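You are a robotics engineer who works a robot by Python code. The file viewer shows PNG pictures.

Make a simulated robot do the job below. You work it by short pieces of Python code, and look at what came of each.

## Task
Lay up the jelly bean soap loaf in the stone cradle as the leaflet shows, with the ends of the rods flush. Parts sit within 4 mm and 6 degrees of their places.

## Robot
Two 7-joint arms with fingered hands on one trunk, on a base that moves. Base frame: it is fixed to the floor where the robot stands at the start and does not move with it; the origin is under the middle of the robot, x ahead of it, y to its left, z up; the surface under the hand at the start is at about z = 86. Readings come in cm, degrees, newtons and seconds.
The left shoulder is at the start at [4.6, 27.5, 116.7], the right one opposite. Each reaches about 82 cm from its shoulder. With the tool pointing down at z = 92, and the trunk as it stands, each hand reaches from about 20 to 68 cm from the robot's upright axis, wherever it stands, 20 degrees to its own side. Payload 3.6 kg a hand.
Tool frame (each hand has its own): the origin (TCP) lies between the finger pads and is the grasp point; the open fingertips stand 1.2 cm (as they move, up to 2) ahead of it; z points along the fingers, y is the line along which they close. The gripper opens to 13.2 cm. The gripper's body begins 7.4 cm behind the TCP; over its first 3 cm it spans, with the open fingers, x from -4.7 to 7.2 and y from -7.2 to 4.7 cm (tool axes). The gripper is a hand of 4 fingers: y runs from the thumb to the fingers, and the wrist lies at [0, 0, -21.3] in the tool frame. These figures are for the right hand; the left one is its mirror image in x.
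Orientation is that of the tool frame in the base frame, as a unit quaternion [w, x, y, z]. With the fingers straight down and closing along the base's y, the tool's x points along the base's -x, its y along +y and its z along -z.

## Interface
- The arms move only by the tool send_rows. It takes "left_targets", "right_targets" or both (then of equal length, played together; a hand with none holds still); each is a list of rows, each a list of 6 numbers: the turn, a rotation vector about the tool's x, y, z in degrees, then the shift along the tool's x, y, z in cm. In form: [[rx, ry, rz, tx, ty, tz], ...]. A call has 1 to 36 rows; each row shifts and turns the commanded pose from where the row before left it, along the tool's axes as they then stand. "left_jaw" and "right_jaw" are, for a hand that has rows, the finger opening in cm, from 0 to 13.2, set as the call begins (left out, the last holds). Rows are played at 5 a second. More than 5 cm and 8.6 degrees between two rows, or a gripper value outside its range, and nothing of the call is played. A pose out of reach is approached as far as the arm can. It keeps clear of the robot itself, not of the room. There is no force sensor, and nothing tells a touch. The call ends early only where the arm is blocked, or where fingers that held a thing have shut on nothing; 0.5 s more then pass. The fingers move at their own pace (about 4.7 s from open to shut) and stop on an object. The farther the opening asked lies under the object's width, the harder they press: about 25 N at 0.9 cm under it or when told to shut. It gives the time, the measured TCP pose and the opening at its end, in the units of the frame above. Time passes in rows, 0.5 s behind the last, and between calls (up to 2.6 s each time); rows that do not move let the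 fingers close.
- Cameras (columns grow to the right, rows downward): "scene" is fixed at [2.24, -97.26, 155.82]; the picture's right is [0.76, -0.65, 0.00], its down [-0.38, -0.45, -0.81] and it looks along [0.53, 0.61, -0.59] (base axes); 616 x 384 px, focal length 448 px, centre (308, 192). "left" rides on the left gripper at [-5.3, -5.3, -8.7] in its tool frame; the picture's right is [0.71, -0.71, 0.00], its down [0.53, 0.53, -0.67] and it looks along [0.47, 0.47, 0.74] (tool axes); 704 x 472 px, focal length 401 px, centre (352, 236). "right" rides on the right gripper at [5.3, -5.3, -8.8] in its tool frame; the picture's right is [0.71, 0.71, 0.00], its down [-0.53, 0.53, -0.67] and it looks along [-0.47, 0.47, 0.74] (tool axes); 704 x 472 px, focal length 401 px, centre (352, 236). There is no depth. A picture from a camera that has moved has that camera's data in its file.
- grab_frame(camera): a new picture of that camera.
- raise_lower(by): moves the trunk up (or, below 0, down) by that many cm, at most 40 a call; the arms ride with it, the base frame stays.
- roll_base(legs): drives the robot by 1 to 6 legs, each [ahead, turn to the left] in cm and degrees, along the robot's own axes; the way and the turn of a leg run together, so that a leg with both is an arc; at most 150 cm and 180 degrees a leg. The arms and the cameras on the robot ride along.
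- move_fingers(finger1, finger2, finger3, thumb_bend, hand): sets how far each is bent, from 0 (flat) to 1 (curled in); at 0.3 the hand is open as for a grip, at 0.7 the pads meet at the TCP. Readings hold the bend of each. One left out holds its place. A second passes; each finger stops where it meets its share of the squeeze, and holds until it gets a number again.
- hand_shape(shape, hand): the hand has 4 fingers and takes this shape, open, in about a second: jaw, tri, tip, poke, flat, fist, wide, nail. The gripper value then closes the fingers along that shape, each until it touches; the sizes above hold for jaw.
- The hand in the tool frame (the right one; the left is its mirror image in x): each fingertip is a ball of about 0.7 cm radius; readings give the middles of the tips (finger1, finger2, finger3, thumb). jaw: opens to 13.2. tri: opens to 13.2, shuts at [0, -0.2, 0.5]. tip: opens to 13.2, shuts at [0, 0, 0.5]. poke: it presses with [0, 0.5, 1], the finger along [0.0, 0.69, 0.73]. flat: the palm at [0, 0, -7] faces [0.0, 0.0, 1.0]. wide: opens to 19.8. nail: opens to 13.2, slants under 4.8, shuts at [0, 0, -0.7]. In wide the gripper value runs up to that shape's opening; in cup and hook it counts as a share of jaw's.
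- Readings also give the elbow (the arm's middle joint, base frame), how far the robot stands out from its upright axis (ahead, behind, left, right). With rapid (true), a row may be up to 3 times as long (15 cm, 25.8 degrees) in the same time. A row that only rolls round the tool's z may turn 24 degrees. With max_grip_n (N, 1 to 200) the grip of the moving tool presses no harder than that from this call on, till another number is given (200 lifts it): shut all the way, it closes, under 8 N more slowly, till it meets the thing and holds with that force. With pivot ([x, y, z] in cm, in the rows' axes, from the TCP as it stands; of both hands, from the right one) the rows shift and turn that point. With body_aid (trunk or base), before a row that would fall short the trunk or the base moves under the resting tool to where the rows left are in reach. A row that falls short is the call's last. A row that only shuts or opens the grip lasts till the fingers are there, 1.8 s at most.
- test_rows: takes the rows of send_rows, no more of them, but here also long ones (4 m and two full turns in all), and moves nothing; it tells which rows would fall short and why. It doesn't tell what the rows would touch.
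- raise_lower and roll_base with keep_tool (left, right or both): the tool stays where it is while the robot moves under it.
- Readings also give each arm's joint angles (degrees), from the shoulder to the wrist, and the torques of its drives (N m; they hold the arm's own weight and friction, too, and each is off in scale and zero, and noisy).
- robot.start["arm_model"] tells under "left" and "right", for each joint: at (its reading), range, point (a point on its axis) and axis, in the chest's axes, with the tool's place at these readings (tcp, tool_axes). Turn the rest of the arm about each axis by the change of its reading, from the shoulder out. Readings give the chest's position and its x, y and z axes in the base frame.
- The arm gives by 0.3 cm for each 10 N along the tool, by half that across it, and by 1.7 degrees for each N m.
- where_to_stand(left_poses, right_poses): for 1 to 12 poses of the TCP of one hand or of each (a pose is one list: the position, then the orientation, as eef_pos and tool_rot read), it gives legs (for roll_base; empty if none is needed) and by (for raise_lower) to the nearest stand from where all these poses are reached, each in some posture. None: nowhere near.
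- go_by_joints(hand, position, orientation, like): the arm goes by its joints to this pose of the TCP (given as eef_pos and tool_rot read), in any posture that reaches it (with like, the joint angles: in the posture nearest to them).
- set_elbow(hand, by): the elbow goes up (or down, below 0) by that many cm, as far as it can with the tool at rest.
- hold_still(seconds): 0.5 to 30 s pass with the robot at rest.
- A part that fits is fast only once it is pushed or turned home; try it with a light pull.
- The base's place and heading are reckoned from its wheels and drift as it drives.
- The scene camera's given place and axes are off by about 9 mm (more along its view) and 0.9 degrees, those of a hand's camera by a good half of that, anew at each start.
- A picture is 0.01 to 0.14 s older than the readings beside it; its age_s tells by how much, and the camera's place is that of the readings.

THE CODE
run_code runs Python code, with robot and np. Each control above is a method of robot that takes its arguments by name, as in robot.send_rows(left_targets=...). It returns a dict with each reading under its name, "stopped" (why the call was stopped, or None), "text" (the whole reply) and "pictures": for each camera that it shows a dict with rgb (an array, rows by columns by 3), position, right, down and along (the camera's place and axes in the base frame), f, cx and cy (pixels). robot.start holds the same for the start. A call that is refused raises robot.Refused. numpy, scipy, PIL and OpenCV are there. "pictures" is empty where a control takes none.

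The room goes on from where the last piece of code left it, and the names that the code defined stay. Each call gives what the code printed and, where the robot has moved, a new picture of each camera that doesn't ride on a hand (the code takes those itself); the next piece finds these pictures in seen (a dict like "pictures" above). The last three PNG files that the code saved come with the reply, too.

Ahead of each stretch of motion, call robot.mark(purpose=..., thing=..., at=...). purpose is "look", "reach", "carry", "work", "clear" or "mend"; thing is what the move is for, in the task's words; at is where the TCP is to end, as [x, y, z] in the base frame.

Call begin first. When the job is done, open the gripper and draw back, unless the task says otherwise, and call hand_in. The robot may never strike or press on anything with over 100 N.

Request:
begin()

```text
The code runs in /workdir/runs/start0.
clock: 0.0
left_eef_pos: [49.47, 12.12, 120.23]
left_tool_rot: [0.0, 0.0, 1.0, 0.0]
left_grip_width: 13.19
left_shape: jaw
left_bend: [0.3, 0.3, 0.3, 0.3]
left_fingertips: [[-7.34, -0.01, 0.55], [0.0, 7.29, 0.48], [7.26, -0.04, 0.45], [-0.01, -7.26, 0.49]]
left_joint angles: [109.8, 38.3, -62.3, 66.3, -74.8, 113.7, -32.8]
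left_joint torques: [19.91, 2.13, 5.65, -0.09, -0.08, -0.15, 0.09]
left_elbow: [33.1, 32.51, 129.38]
right_eef_pos: [41.97, -34.09, 114.86]
right_tool_rot: [0.0, 0.0, 1.0, 0.0]
right_grip_width: 13.18
right_shape: jaw
right_bend: [0.3, 0.3, 0.3, 0.3]
right_fingertips: [[7.14, 0.01, 0.47], [0.0, 7.16, 0.56], [-7.25, 0.02, 0.49], [-0.02, -7.29, 0.51]]
right_joint angles: [85.0, 75.6, -46.6, 100.5, -72.3, 115.2, 139.9]
right_joint torques: [10.91, 3.86, 5.15, -0.81, -0.03, 0.04, 0.04]
right_elbow: [23.32, -51.92, 123.33]
trunk travel left (down, up): [-41.8, 25.7]
robot x, y, heading: [-0.03, 0.0, 0.2]
stands out: [57.5, 25.2, 39.8, 59.0]
chest position: [0.79, -0.12, 114.15]
chest axes: [[0.9995, -0.0001, -0.0318], [0.0001, 1.0, 0.0], [0.0318, 0.0, 0.9995]]
at 0 s; pictures: scene
```

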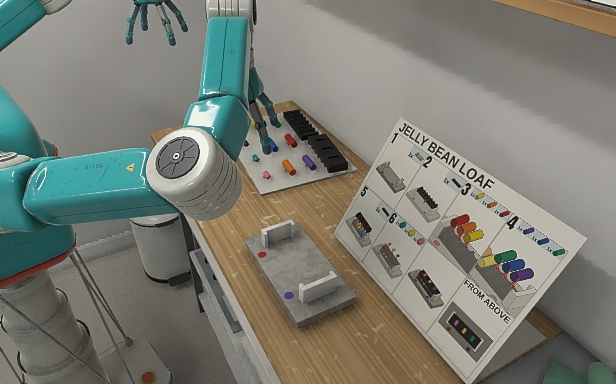

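```python
from PIL import Image
import cv2
print(robot.start.keys())
P={}
for c in ['scene','left','right']:
    r=robot.grab_frame(camera=c)
    p=r['pictures'][c]; P[c]=p
    print(c,{k:(v if k!='rgb' else v.shape) for k,v in p.items()})
    im=Image.fromarray(p['rgb'])
    im=im.resize((im.width*2,im.height*2),Image.LANCZOS); im.save(f'{c}0.png')
print(robot.start['arm_model'])
```

```text
dict_keys(['stopped', 'text', 'clock', 'left_eef_pos', 'left_tool_rot', 'left_grip_width', 'left_shape', 'left_bend', 'left_fingertips', 'left_joint angles', 'left_joint torques', 'left_elbow', 'right_eef_pos', 'right_tool_rot', 'right_grip_width', 'right_shape', 'right_bend', 'right_fingertips', 'right_joint angles', 'right_joint torques', 'right_elbow', 'trunk travel left (down, up)', 'robot x, y, heading', 'stands out', 'chest position', 'chest axes', 'pictures', 'arm_model'])
scene {'position': array([  2.24, -97.26, 155.82]), 'right': array([ 0.758 , -0.6522,  0.    ]), 'down': array([-0.3837, -0.4459, -0.8087]), 'along': array([ 0.5274,  0.613 , -0.5883]), 'f': 448.5, 'cx': 308.0, 'cy': 192.0, 'age_s': 0.132, 'rgb': (384, 616, 3)}
left {'position': array([ 54.76,   6.76, 128.92]), 'right': array([-0.707 , -0.7072,  0.0014]), 'down': array([-0.5253,  0.5265,  0.6684]), 'along': array([-0.4735,  0.4719, -0.7437]), 'f': 400.6, 'cx': 352.0, 'cy': 236.0, 'age_s': 0.129, 'rgb': (472, 704, 3)}
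right {'position': array([ 36.68, -39.43, 123.52]), 'right': array([-0.7083,  0.706 ,  0.0022]), 'down': array([0.5272, 0.5268, 0.6668]), 'along': array([ 0.4696,  0.4734, -0.7453]), 'f': 400.6, 'cx': 352.0, 'cy': 236.0, 'age_s': 0.129, 'rgb': (472, 704, 3)}
{'left': {'at': [109.82, 38.32, -62.33, 66.32, -74.8, 113.73, -32.8], 'range': [[-66.0, 170.0], [-23.0, 147.0], [-147.0, 147.0], [2.0, 144.0], [-164.0, 164.0], [-115.0, 115.0], [-172.0, 172.0]], 'point': [[1.89, 21.46, 0.15], [3.77, 27.47, 2.72], [11.98, 29.82, 6.55], [31.56, 32.53, 16.31], [38.18, 27.22, 20.93], [47.64, 12.15, 29.11], [47.81, 12.15, 23.62]], 'axis': [[0.0003, -0.9553, -0.2955], [-0.34, -0.278, 0.8984], [-0.8771, -0.2509, -0.4096], [0.4587, -0.1844, -0.8693], [-0.4829, 0.7695, -0.418], [0.8401, 0.5417, 0.0267], [-0.0318, 0.0, 0.9995]], 'slides': [False, False, False, False, False, False, False], 'tcp': [48.31, 12.15, 7.84], 'tool_axes': [[-0.9995, 0.0, -0.0318], [0.0, 1.0, 0.0], [0.0318, 0.0, -0.9995]]}, 'right': {'at': [85.03, 75.56, -46.59, 100.49, -72.34, 115.22, 139.9], 'range': [[-66.0, 170.0], [-23.0, 147.0], [-147.0, 147.0], [2.0, 144.0], [-164.0, 164.0], [-115.0, 115.0], [-172.0, 172.0]], 'point': [[1.89, -21.45, 0.15], [3.89, -27.71, 1.9], [8.77, -35.45, 3.86], [22.15, -51.91, 9.85], [29.25, -47.61, 14.8], [40.39, -34.06, 23.51], [40.57, -34.06, 18.01]], 'axis': [[-0.0003, -0.9553, 0.2955], [-0.0858, -0.2944, -0.9518], [0.5222, -0.8269, 0.2087], [-0.5207, -0.1153, 0.8459], [0.569, 0.6918, 0.4446], [-0.7645, 0.6442, -0.0241], [0.0317, 0.0003, -0.9995]], 'slides': [False, False, False, False, False, False, False], 'tcp': [41.07, -34.06, 2.23], 'tool_axes': [[-0.9995, 0.0002, -0.0317], [0.0001, 1.0, 0.0003], [0.0317, 0.0003, -0.9995]]}}
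at 0 s; pictures: scene0.png, left0.png, right0.png
```

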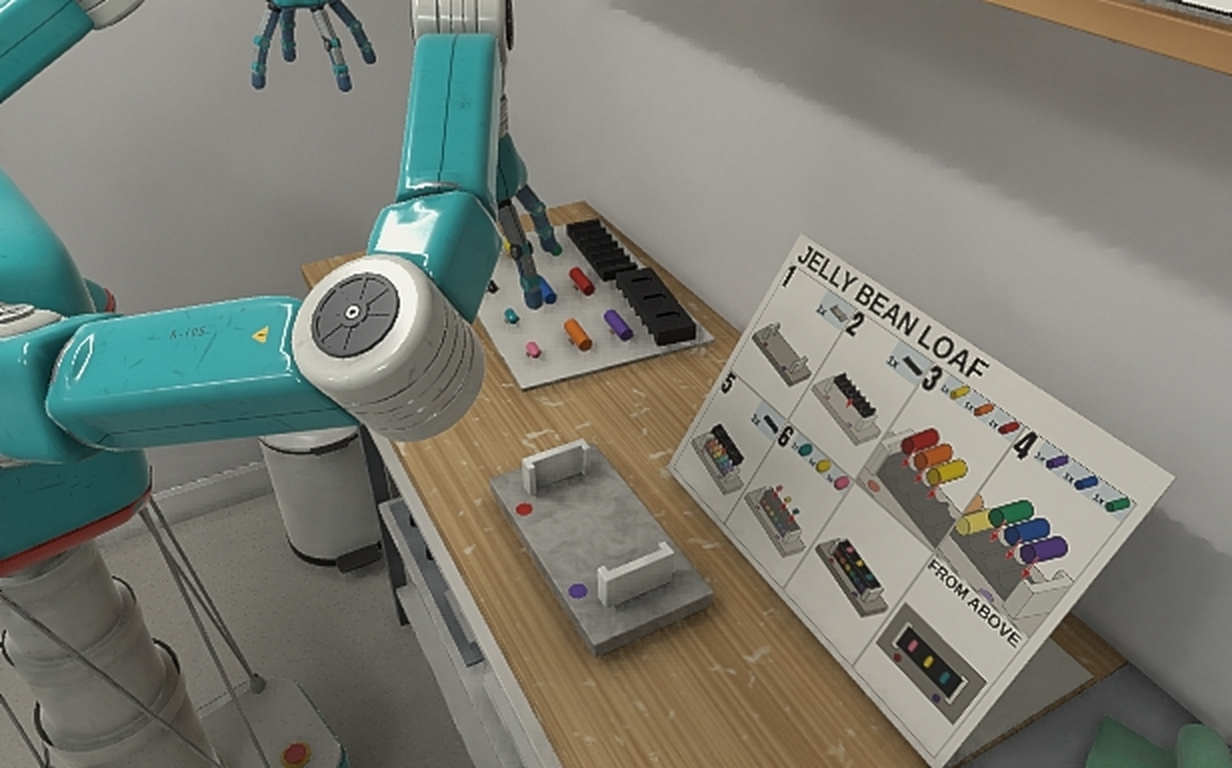

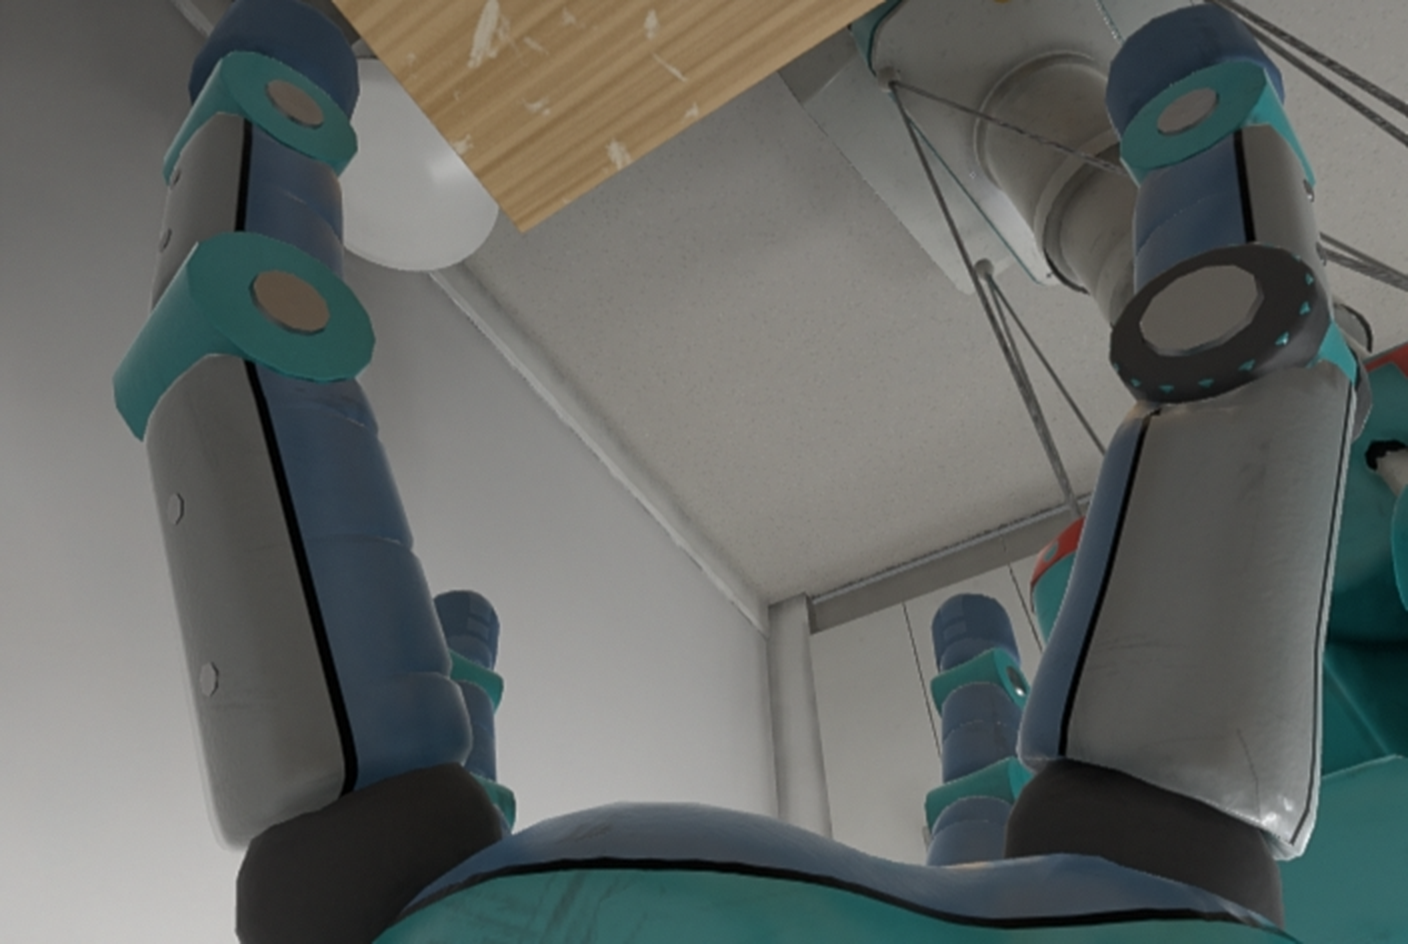

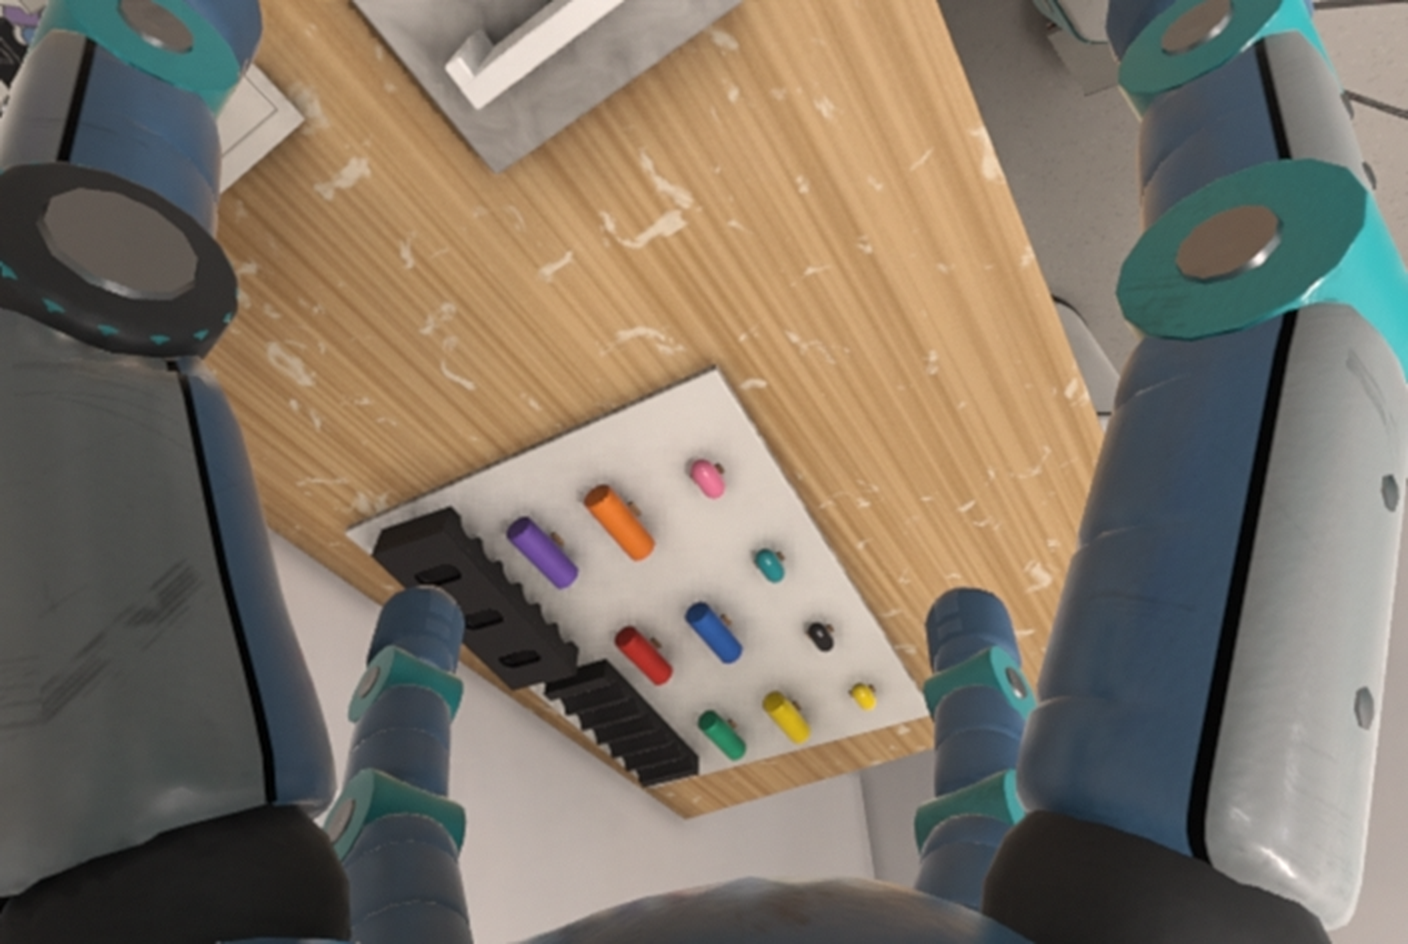

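```python
def grab(c,n=4):
    ps=[robot.grab_frame(camera=c)['pictures'][c] for i in range(n)]
    p=dict(ps[-1]); p['rgb']=np.mean([q['rgb'].astype(float) for q in ps],0).clip(0,255).astype(np.uint8)
    return p
def crop(p,box,s,name,gamma=1.0):
    a=p['rgb'] if isinstance(p,dict) else p
    if gamma!=1: a=(255*(a/255.)**gamma).astype(np.uint8)
    im=Image.fromarray(a).crop(box); im=im.resize((int(im.width*s),int(im.height*s)),Image.BICUBIC); im.save(name)
S0=grab('scene',8); R0=grab('right',8)
a=robot.grab_frame(camera='scene')['pictures']['scene']['rgb'].astype(float)
print(np.abs(a-S0['rgb']).mean())
crop(S0,(330,110,600,384),5,'a.png')
crop(S0,(220,90,370,210),9,'b.png',0.7)
crop(R0,(160,170,480,410),4.5,'c.png',0.7)
```

```text
0.7010675955988456
at 0 s; pictures: a.png, b.png, c.png
```

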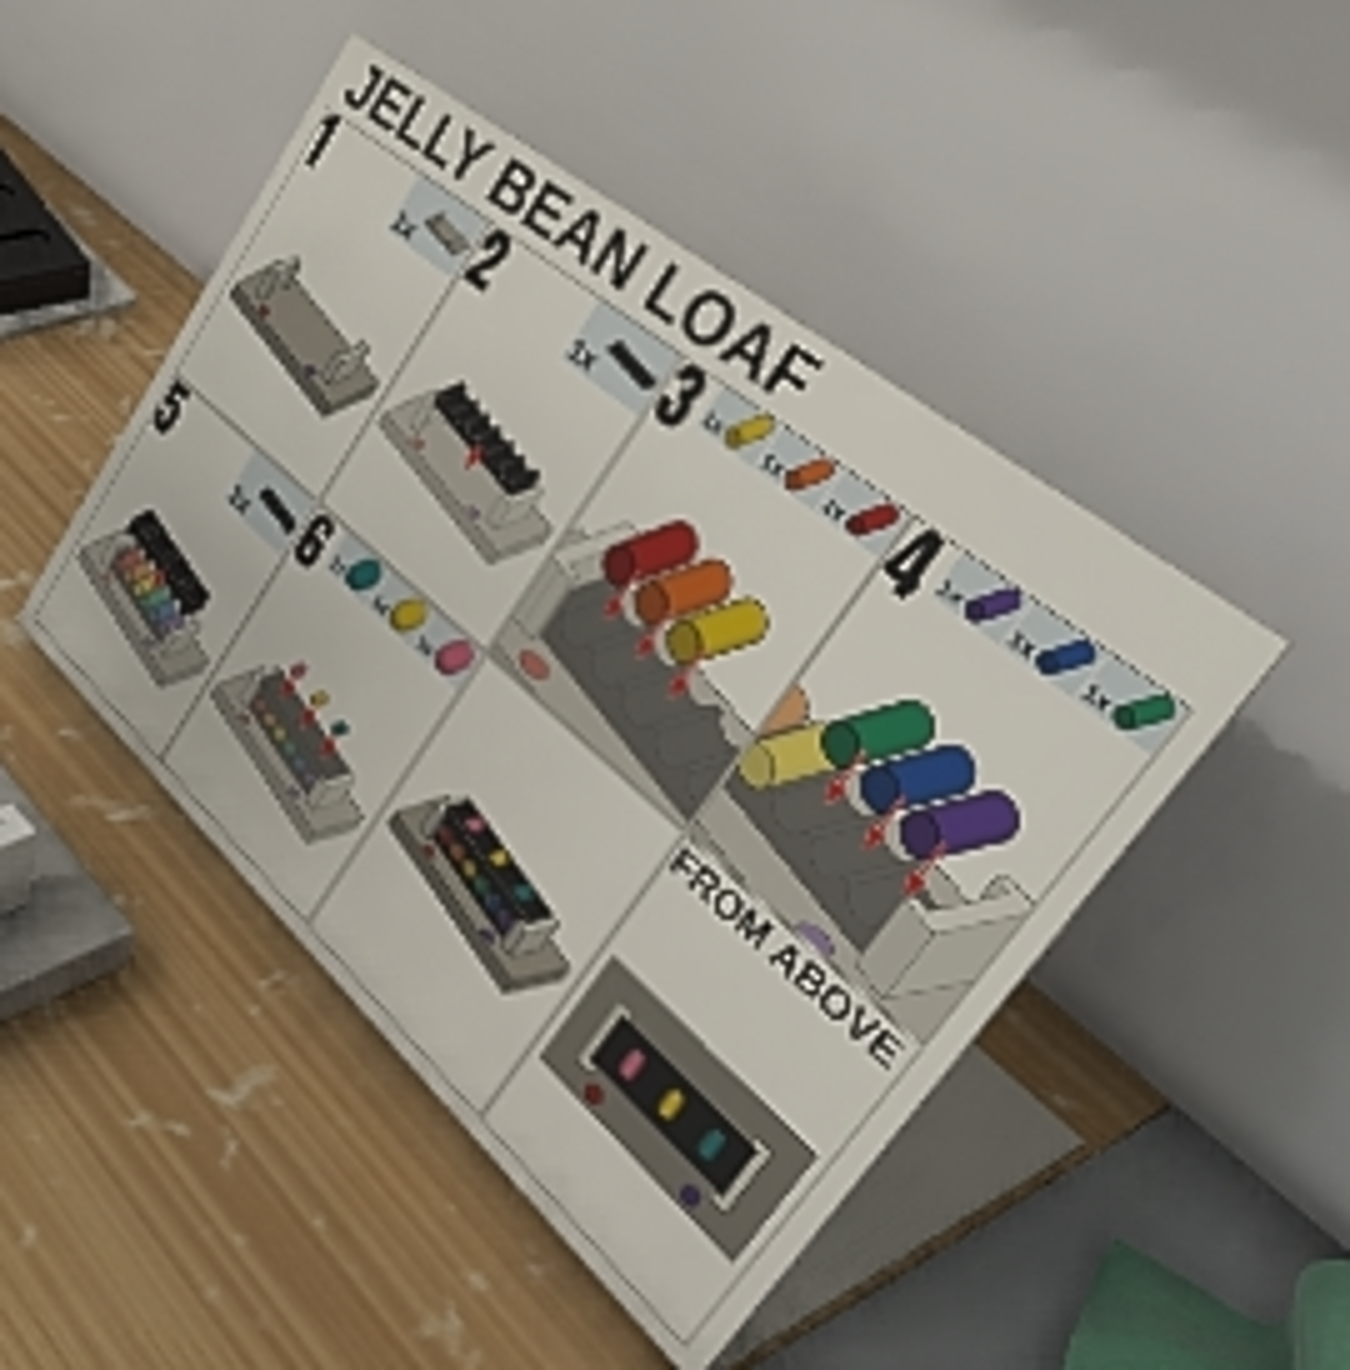

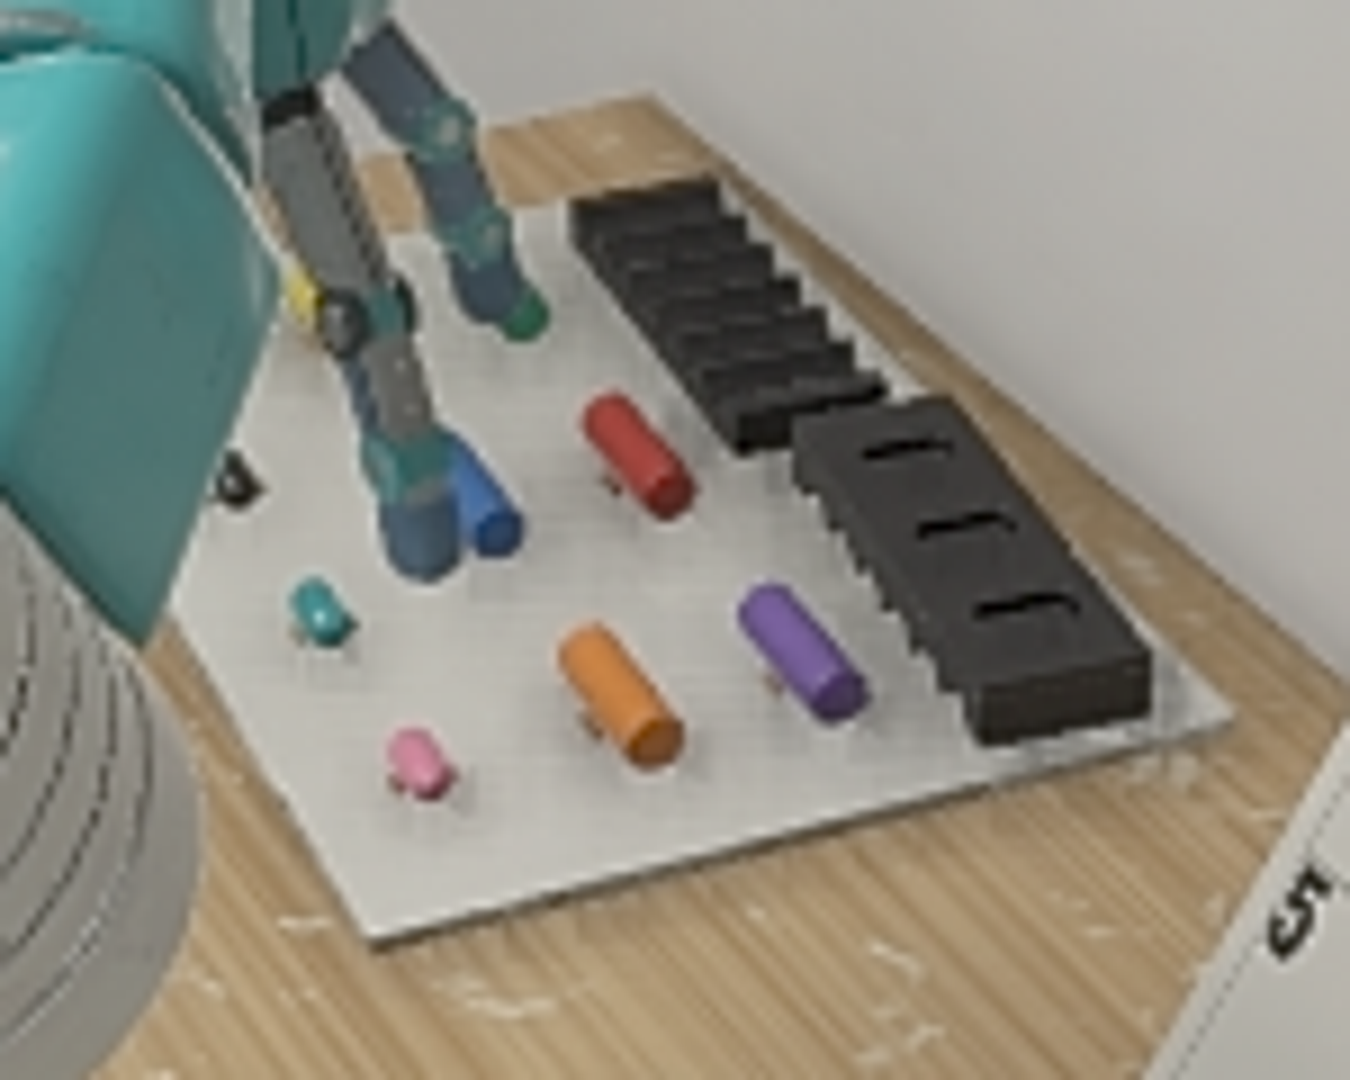

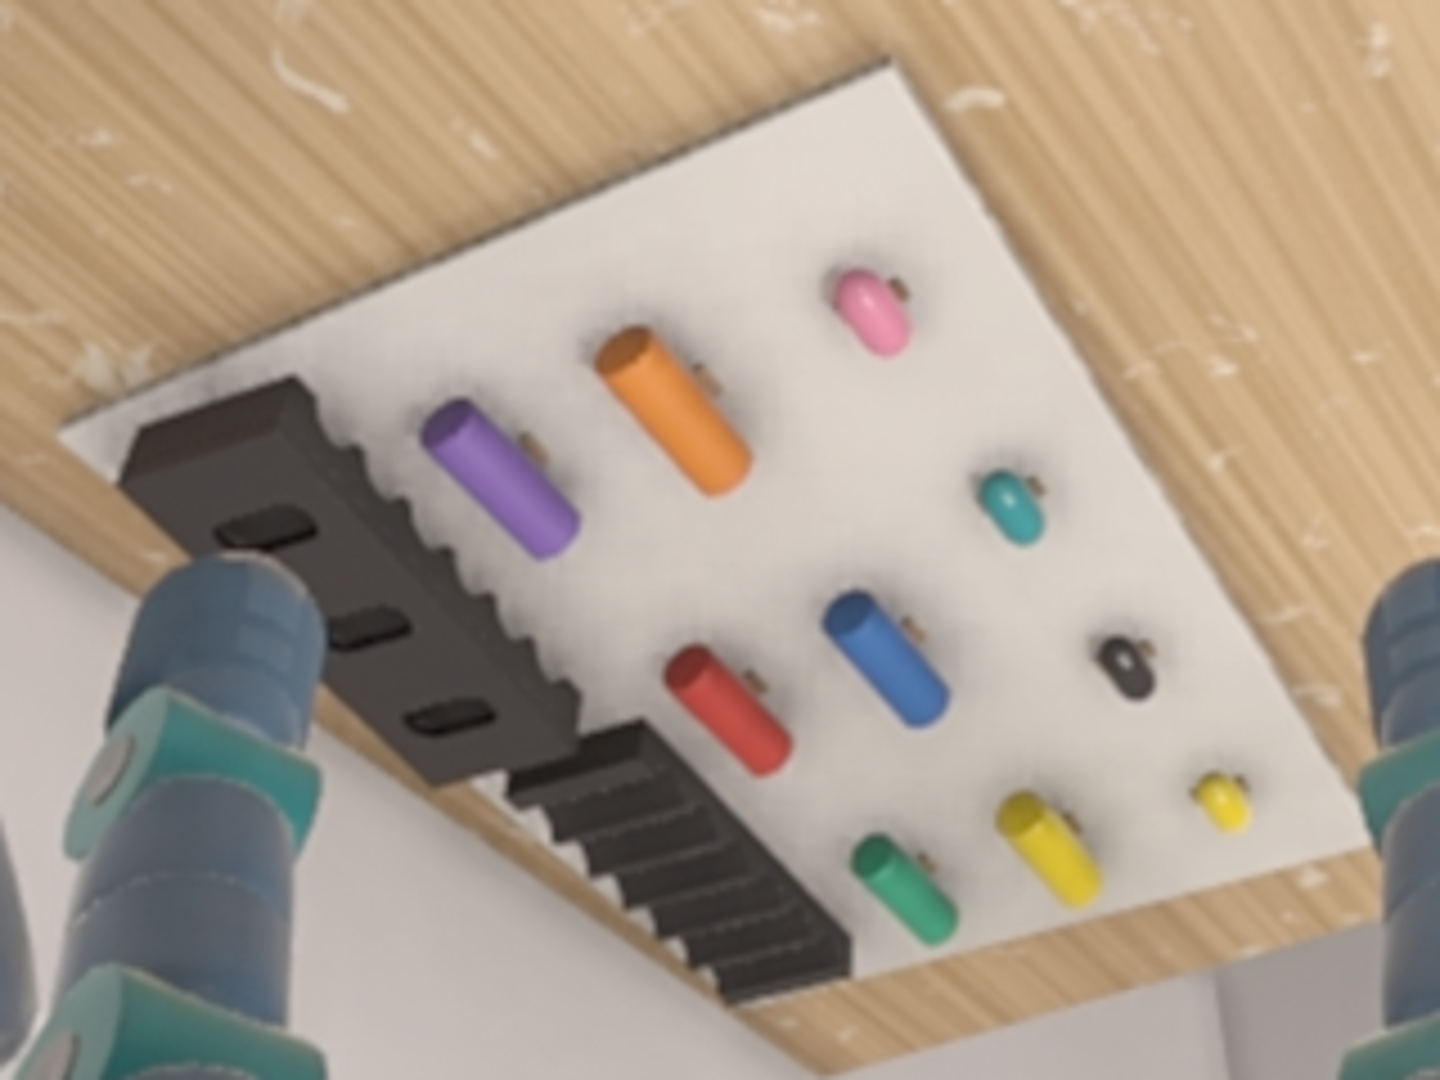

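```python
def ray(p,u,v):
    d=p['along']+p['right']*(u-p['cx'])/p['f']+p['down']*(v-p['cy'])/p['f']
    return np.array(p['position'],float),d/np.linalg.norm(d)
def onz(p,u,v,z):
    o,d=ray(p,u,v); return o+d*(z-o[2])/d[2]
def proj(p,X):
    d=np.asarray(X,float)-p['position']; z=d@p['along']
    return np.stack([p['cx']+p['f']*(d@p['right'])/z,p['cy']+p['f']*(d@p['down'])/z],-1)
def tri(obs):
    A=np.zeros((3,3));b=np.zeros(3)
    for p,u,v in obs:
        o,d=ray(p,u,v);M=np.eye(3)-np.outer(d,d);A+=M;b+=M@o
    X=np.linalg.solve(A,b)
    return X,[np.round(proj(p,X)-[u,v],1) for p,u,v in obs]
np.set_printoptions(precision=2,suppress=True)
src=np.float32([[355,33],[1292,640],[695,1385],[20,622]])/5+[330,110]-0.5
H=cv2.getPerspectiveTransform(np.float32(src),np.float32([[0,0],[1500,0],[1500,1000],[0,1000]]))
Image.fromarray(cv2.warpPerspective(S0['rgb'],H,(1500,1000),flags=cv2.INTER_CUBIC)).save('a.png')
sb=lambda x,y:(S0,220+x/9,90+y/9)
rc=lambda x,y:(R0,160+x/4.5,170+y/4.5)
pts={'trayNR':(sb(372,940),rc(892,62)),'trayFR':(sb(1235,714),rc(57,432)),'pink':(sb(420,762),rc(873,312)),'teal':(sb(322,612),rc(1012,507)),
'orange':(sb(622,696),rc(673,410)),'purple':(sb(803,652),rc(500,478)),'red':(sb(638,456),rc(728,710)),'black':(sb(235,478),rc(1127,667)),
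'topNR':(sb(980,688),rc(277,437)),'topFR':(sb(1150,650),rc(120,485)),'topNL':(sb(795,420),rc(578,748)),'topFL':(sb(948,396),rc(435,787)),'tablecorner':(sb(648,94),rc(828,1077))}
for k,o in pts.items(): print(k,*tri(o))
def ortho(p,x0,x1,y0,y1,z,s,name=None,gamma=1,grid=5):
    # picture: up=+x, left=+y
    ys=y1-(np.arange(int((y1-y0)*s))+.5)/s; xs=x1-(np.arange(int((x1-x0)*s))+.5)/s
    Y,X=np.meshgrid(ys,xs); uv=proj(p,np.stack([X,Y,np.full_like(X,z)],-1))-0.5
    a=p['rgb']
    if gamma!=1: a=(255*(a/255.)**gamma).astype(np.uint8)
    im=cv2.remap(a,uv[...,0].astype(np.float32),uv[...,1].astype(np.float32),cv2.INTER_CUBIC)
    if grid:
      for x in np.arange(np.ceil(x0/grid)*grid,x1,grid):
        for y in np.arange(np.ceil(y0/grid)*grid,y1,grid):
            cv2.drawMarker(im,(int((y1-y)*s),int((x1-x)*s)),(255,0,255),cv2.MARKER_CROSS,7,1)
        cv2.putText(im,f'{x:g}',(2,int((x1-x)*s)),0,0.5,(255,0,0),1)
      for y in np.arange(np.ceil(y0/grid)*grid,y1,grid): cv2.putText(im,f'{y:g}',(int((y1-y)*s),14),0,0.5,(255,0,0),1)
    if name: Image.fromarray(im).save(name)
    return im
ortho(S0,25,85,-65,30,86,15,'b.png'); ortho(R0,25,85,-65,30,86,15,'c.png')
```

```text
trayNR [ 51.55 -23.03  90.92] [array([ 1.5, -0.5]), array([ 3.8, -1.7])]
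trayFR [ 77.27 -29.82  89.96] [array([-0.9,  1.7]), array([-2.3,  3.6])]
pink [ 55.59 -19.74  93.3 ] [array([ 1. , -0.5]), array([ 2.3, -1.5])]
teal [ 56.12 -14.61  95.59] [array([ 1.1, -0.5]), array([ 2.5, -1.5])]
orange [ 61.48 -20.94  93.38] [array([-0.2,  0.2]), array([-0.3,  0.3])]
purple [ 67.24 -21.94  92.74] [array([-0.6,  0.9]), array([-1.5,  2. ])]
red [ 68.14 -13.22  95.07] [array([-0.7,  1.2]), array([-1.6,  2.8])]
black [ 55.46 -11.78  98.96] [array([ 1.2, -0.5]), array([ 3. , -1.6])]
topNR [ 69.84 -26.77  92.79] [array([-0.5,  0.8]), array([-1.2,  1.9])]
topFR [ 74.97 -28.39  92.45] [array([-0.9,  1.7]), array([-2.3,  3.9])]
topNL [ 73.41 -14.27  94.55] [array([-1. ,  2.1]), array([-2.1,  4.8])]
topFL [ 79.01 -15.25  93.74] [array([-0.8,  2.2]), array([-1.8,  4.9])]
tablecorner [86.04  8.19 93.18] [array([-0.2,  3.8]), array([-0.2,  7.6])]
at 0 s; pictures: a.png, b.png, c.png
```

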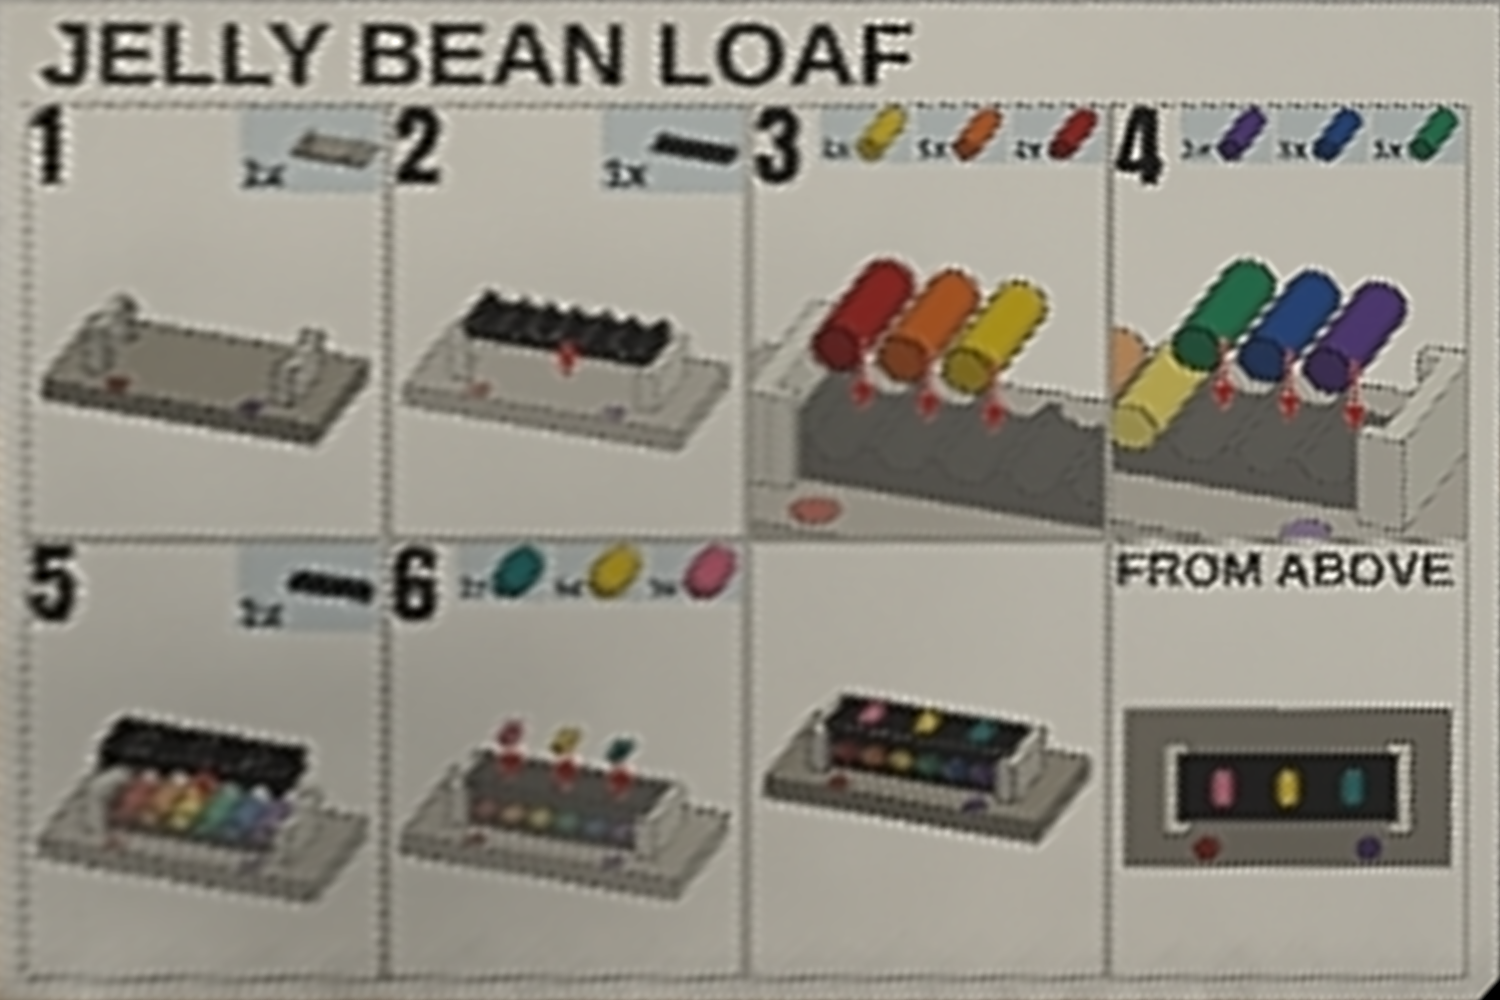

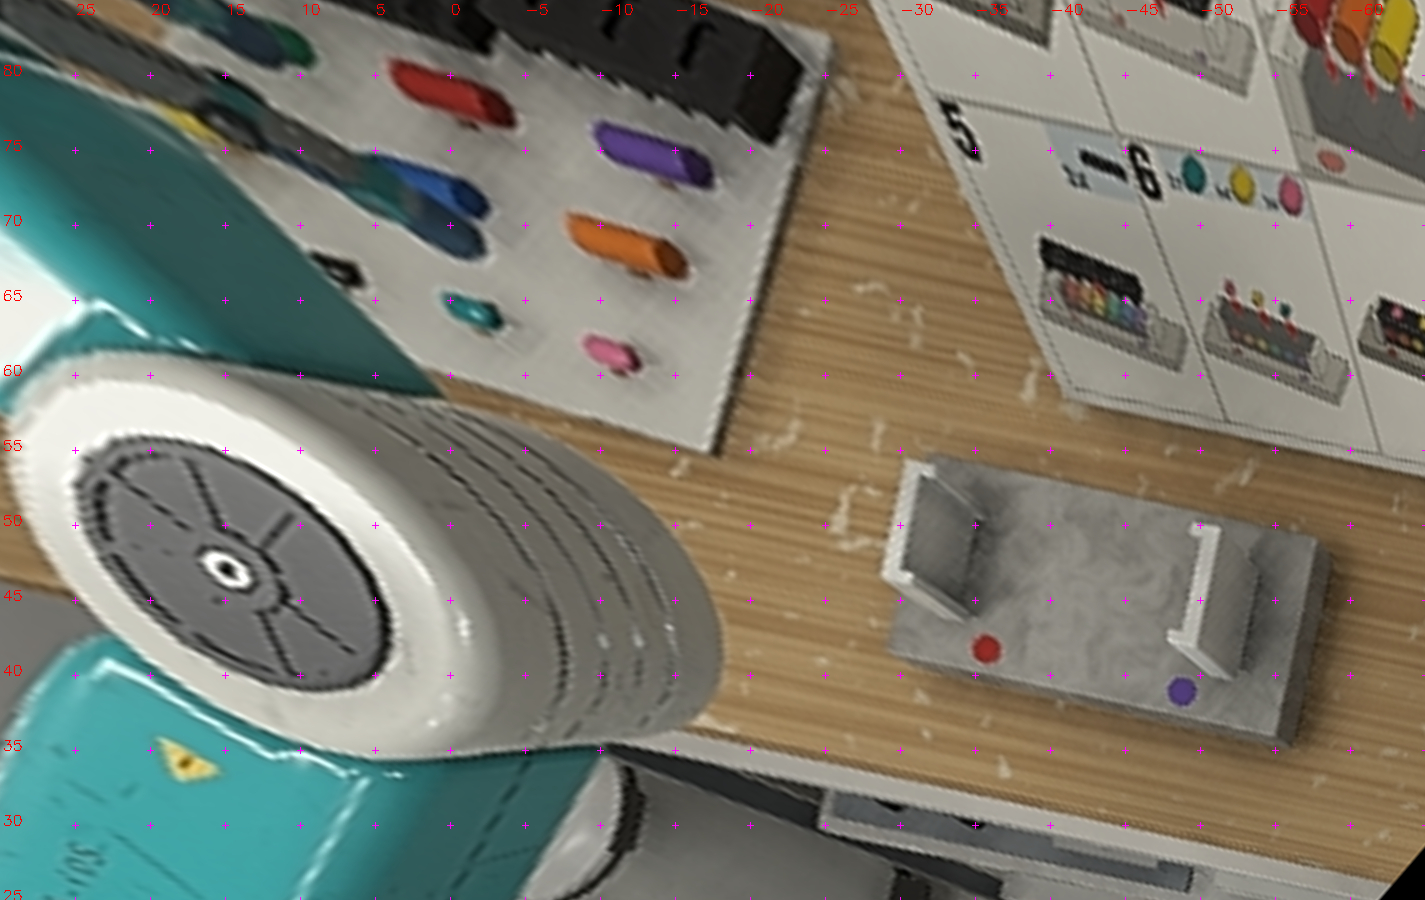

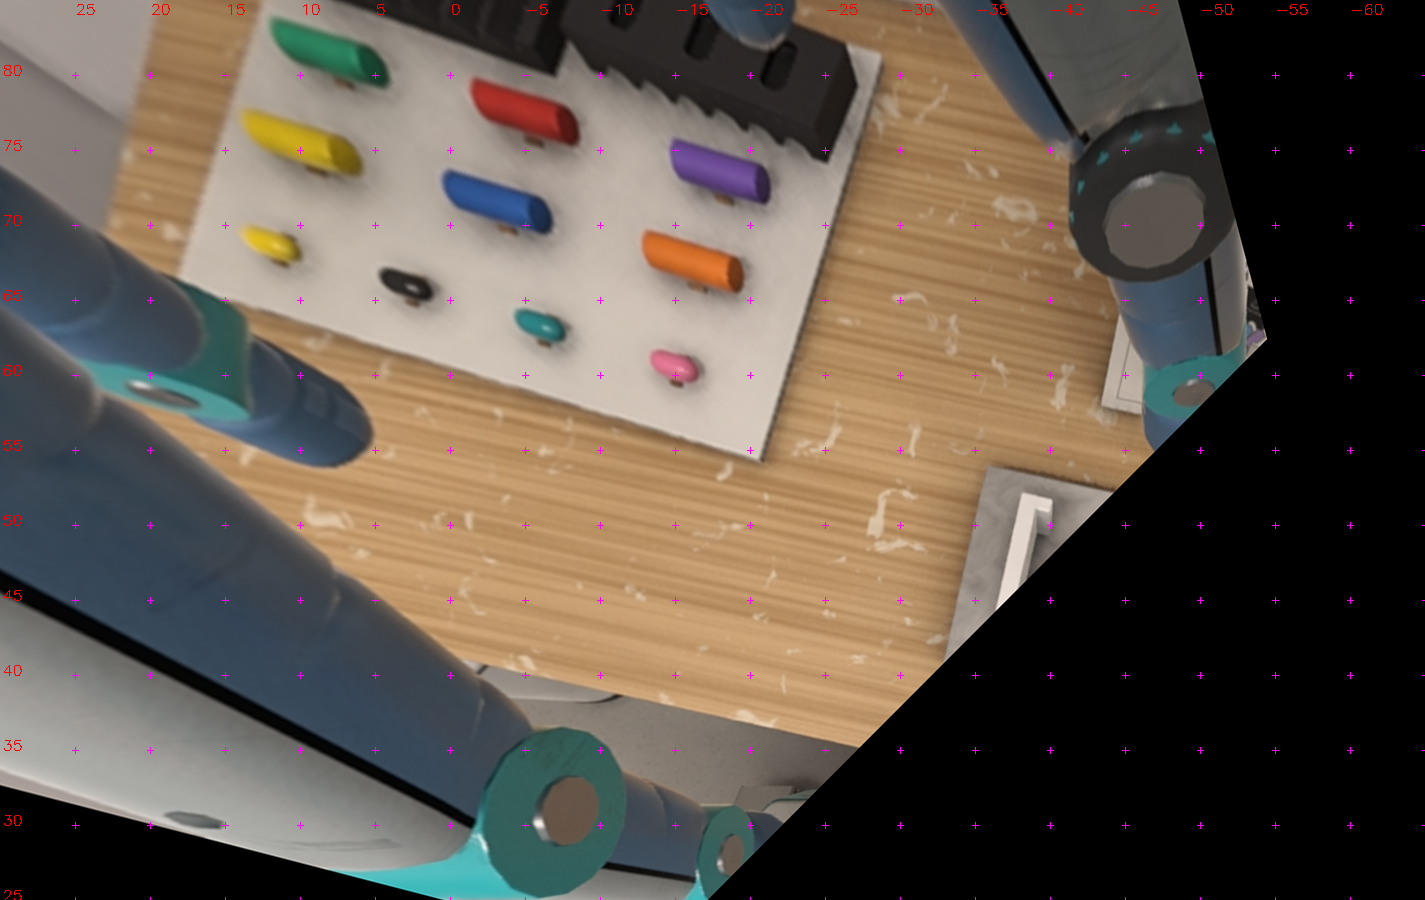

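```python
from scipy.spatial.transform import Rotation as Rot
def q2R(q): return Rot.from_quat([q[1],q[2],q[3],q[0]])
def R2q(R): q=R.as_quat(); return [float(q[3]),float(q[0]),float(q[1]),float(q[2])]
DOWN=q2R([0,0,1,0])
def yawR(a): return Rot.from_euler('z',a,degrees=True)*DOWN
def pose(p,R): return [float(x) for x in p]+R2q(R)
def wts(**k):
    try:
        r=robot.where_to_stand(**k); return r['text']
    except robot.Refused as e: return 'REF '+str(e)
for hand in ['right','left']:
  for yaw in [74,-106]:
    print(hand,yaw,'slab',wts(**{hand+'_poses':[pose([84,0,88],yawR(yaw))]}))
    print(hand,yaw,'slab+cradle',wts(**{hand+'_poses':[pose([84,0,88],yawR(yaw)),pose([44.5,-47,89],yawR(yaw+5))]}))
crop(S0,(0,190,310,384),4.5,'a.png',0.7)
L0=grab('left',4)
ortho(L0,-40,85,-40,80,86,8,'b.png',grid=10)
crop(S0,(230,205,370,335),9,'c.png',0.9)
```

```text
right 74 slab legs: [[0.0, 26.6], [16.77, 0.0], [0.0, 33.4]]
by: 0.0
right 74 slab+cradle legs: [[0.0, 26.6], [16.77, 0.0], [0.0, 33.4]]
by: 0.0
right -106 slab legs: [[0.0, 26.6], [16.77, 0.0], [0.0, 33.4]]
by: 0.0
right -106 slab+cradle legs: [[0.0, 26.6], [16.77, 0.0], [0.0, 33.4]]
by: 0.0
left 74 slab legs: [[0.0, -45.0], [10.61, 0.0], [0.0, -15.0]]
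by: -10.0
left 74 slab+cradle legs: [[0.0, -45.0], [10.61, 0.0], [0.0, -15.0]]
by: -10.0
left -106 slab legs: [[0.0, -45.0], [10.61, 0.0], [0.0, -15.0]]
by: -10.0
left -106 slab+cradle legs: [[0.0, -45.0], [10.61, 0.0], [0.0, -15.0]]
by: -10.0
at 0 s; pictures: scene, a.png, b.png, c.png
```

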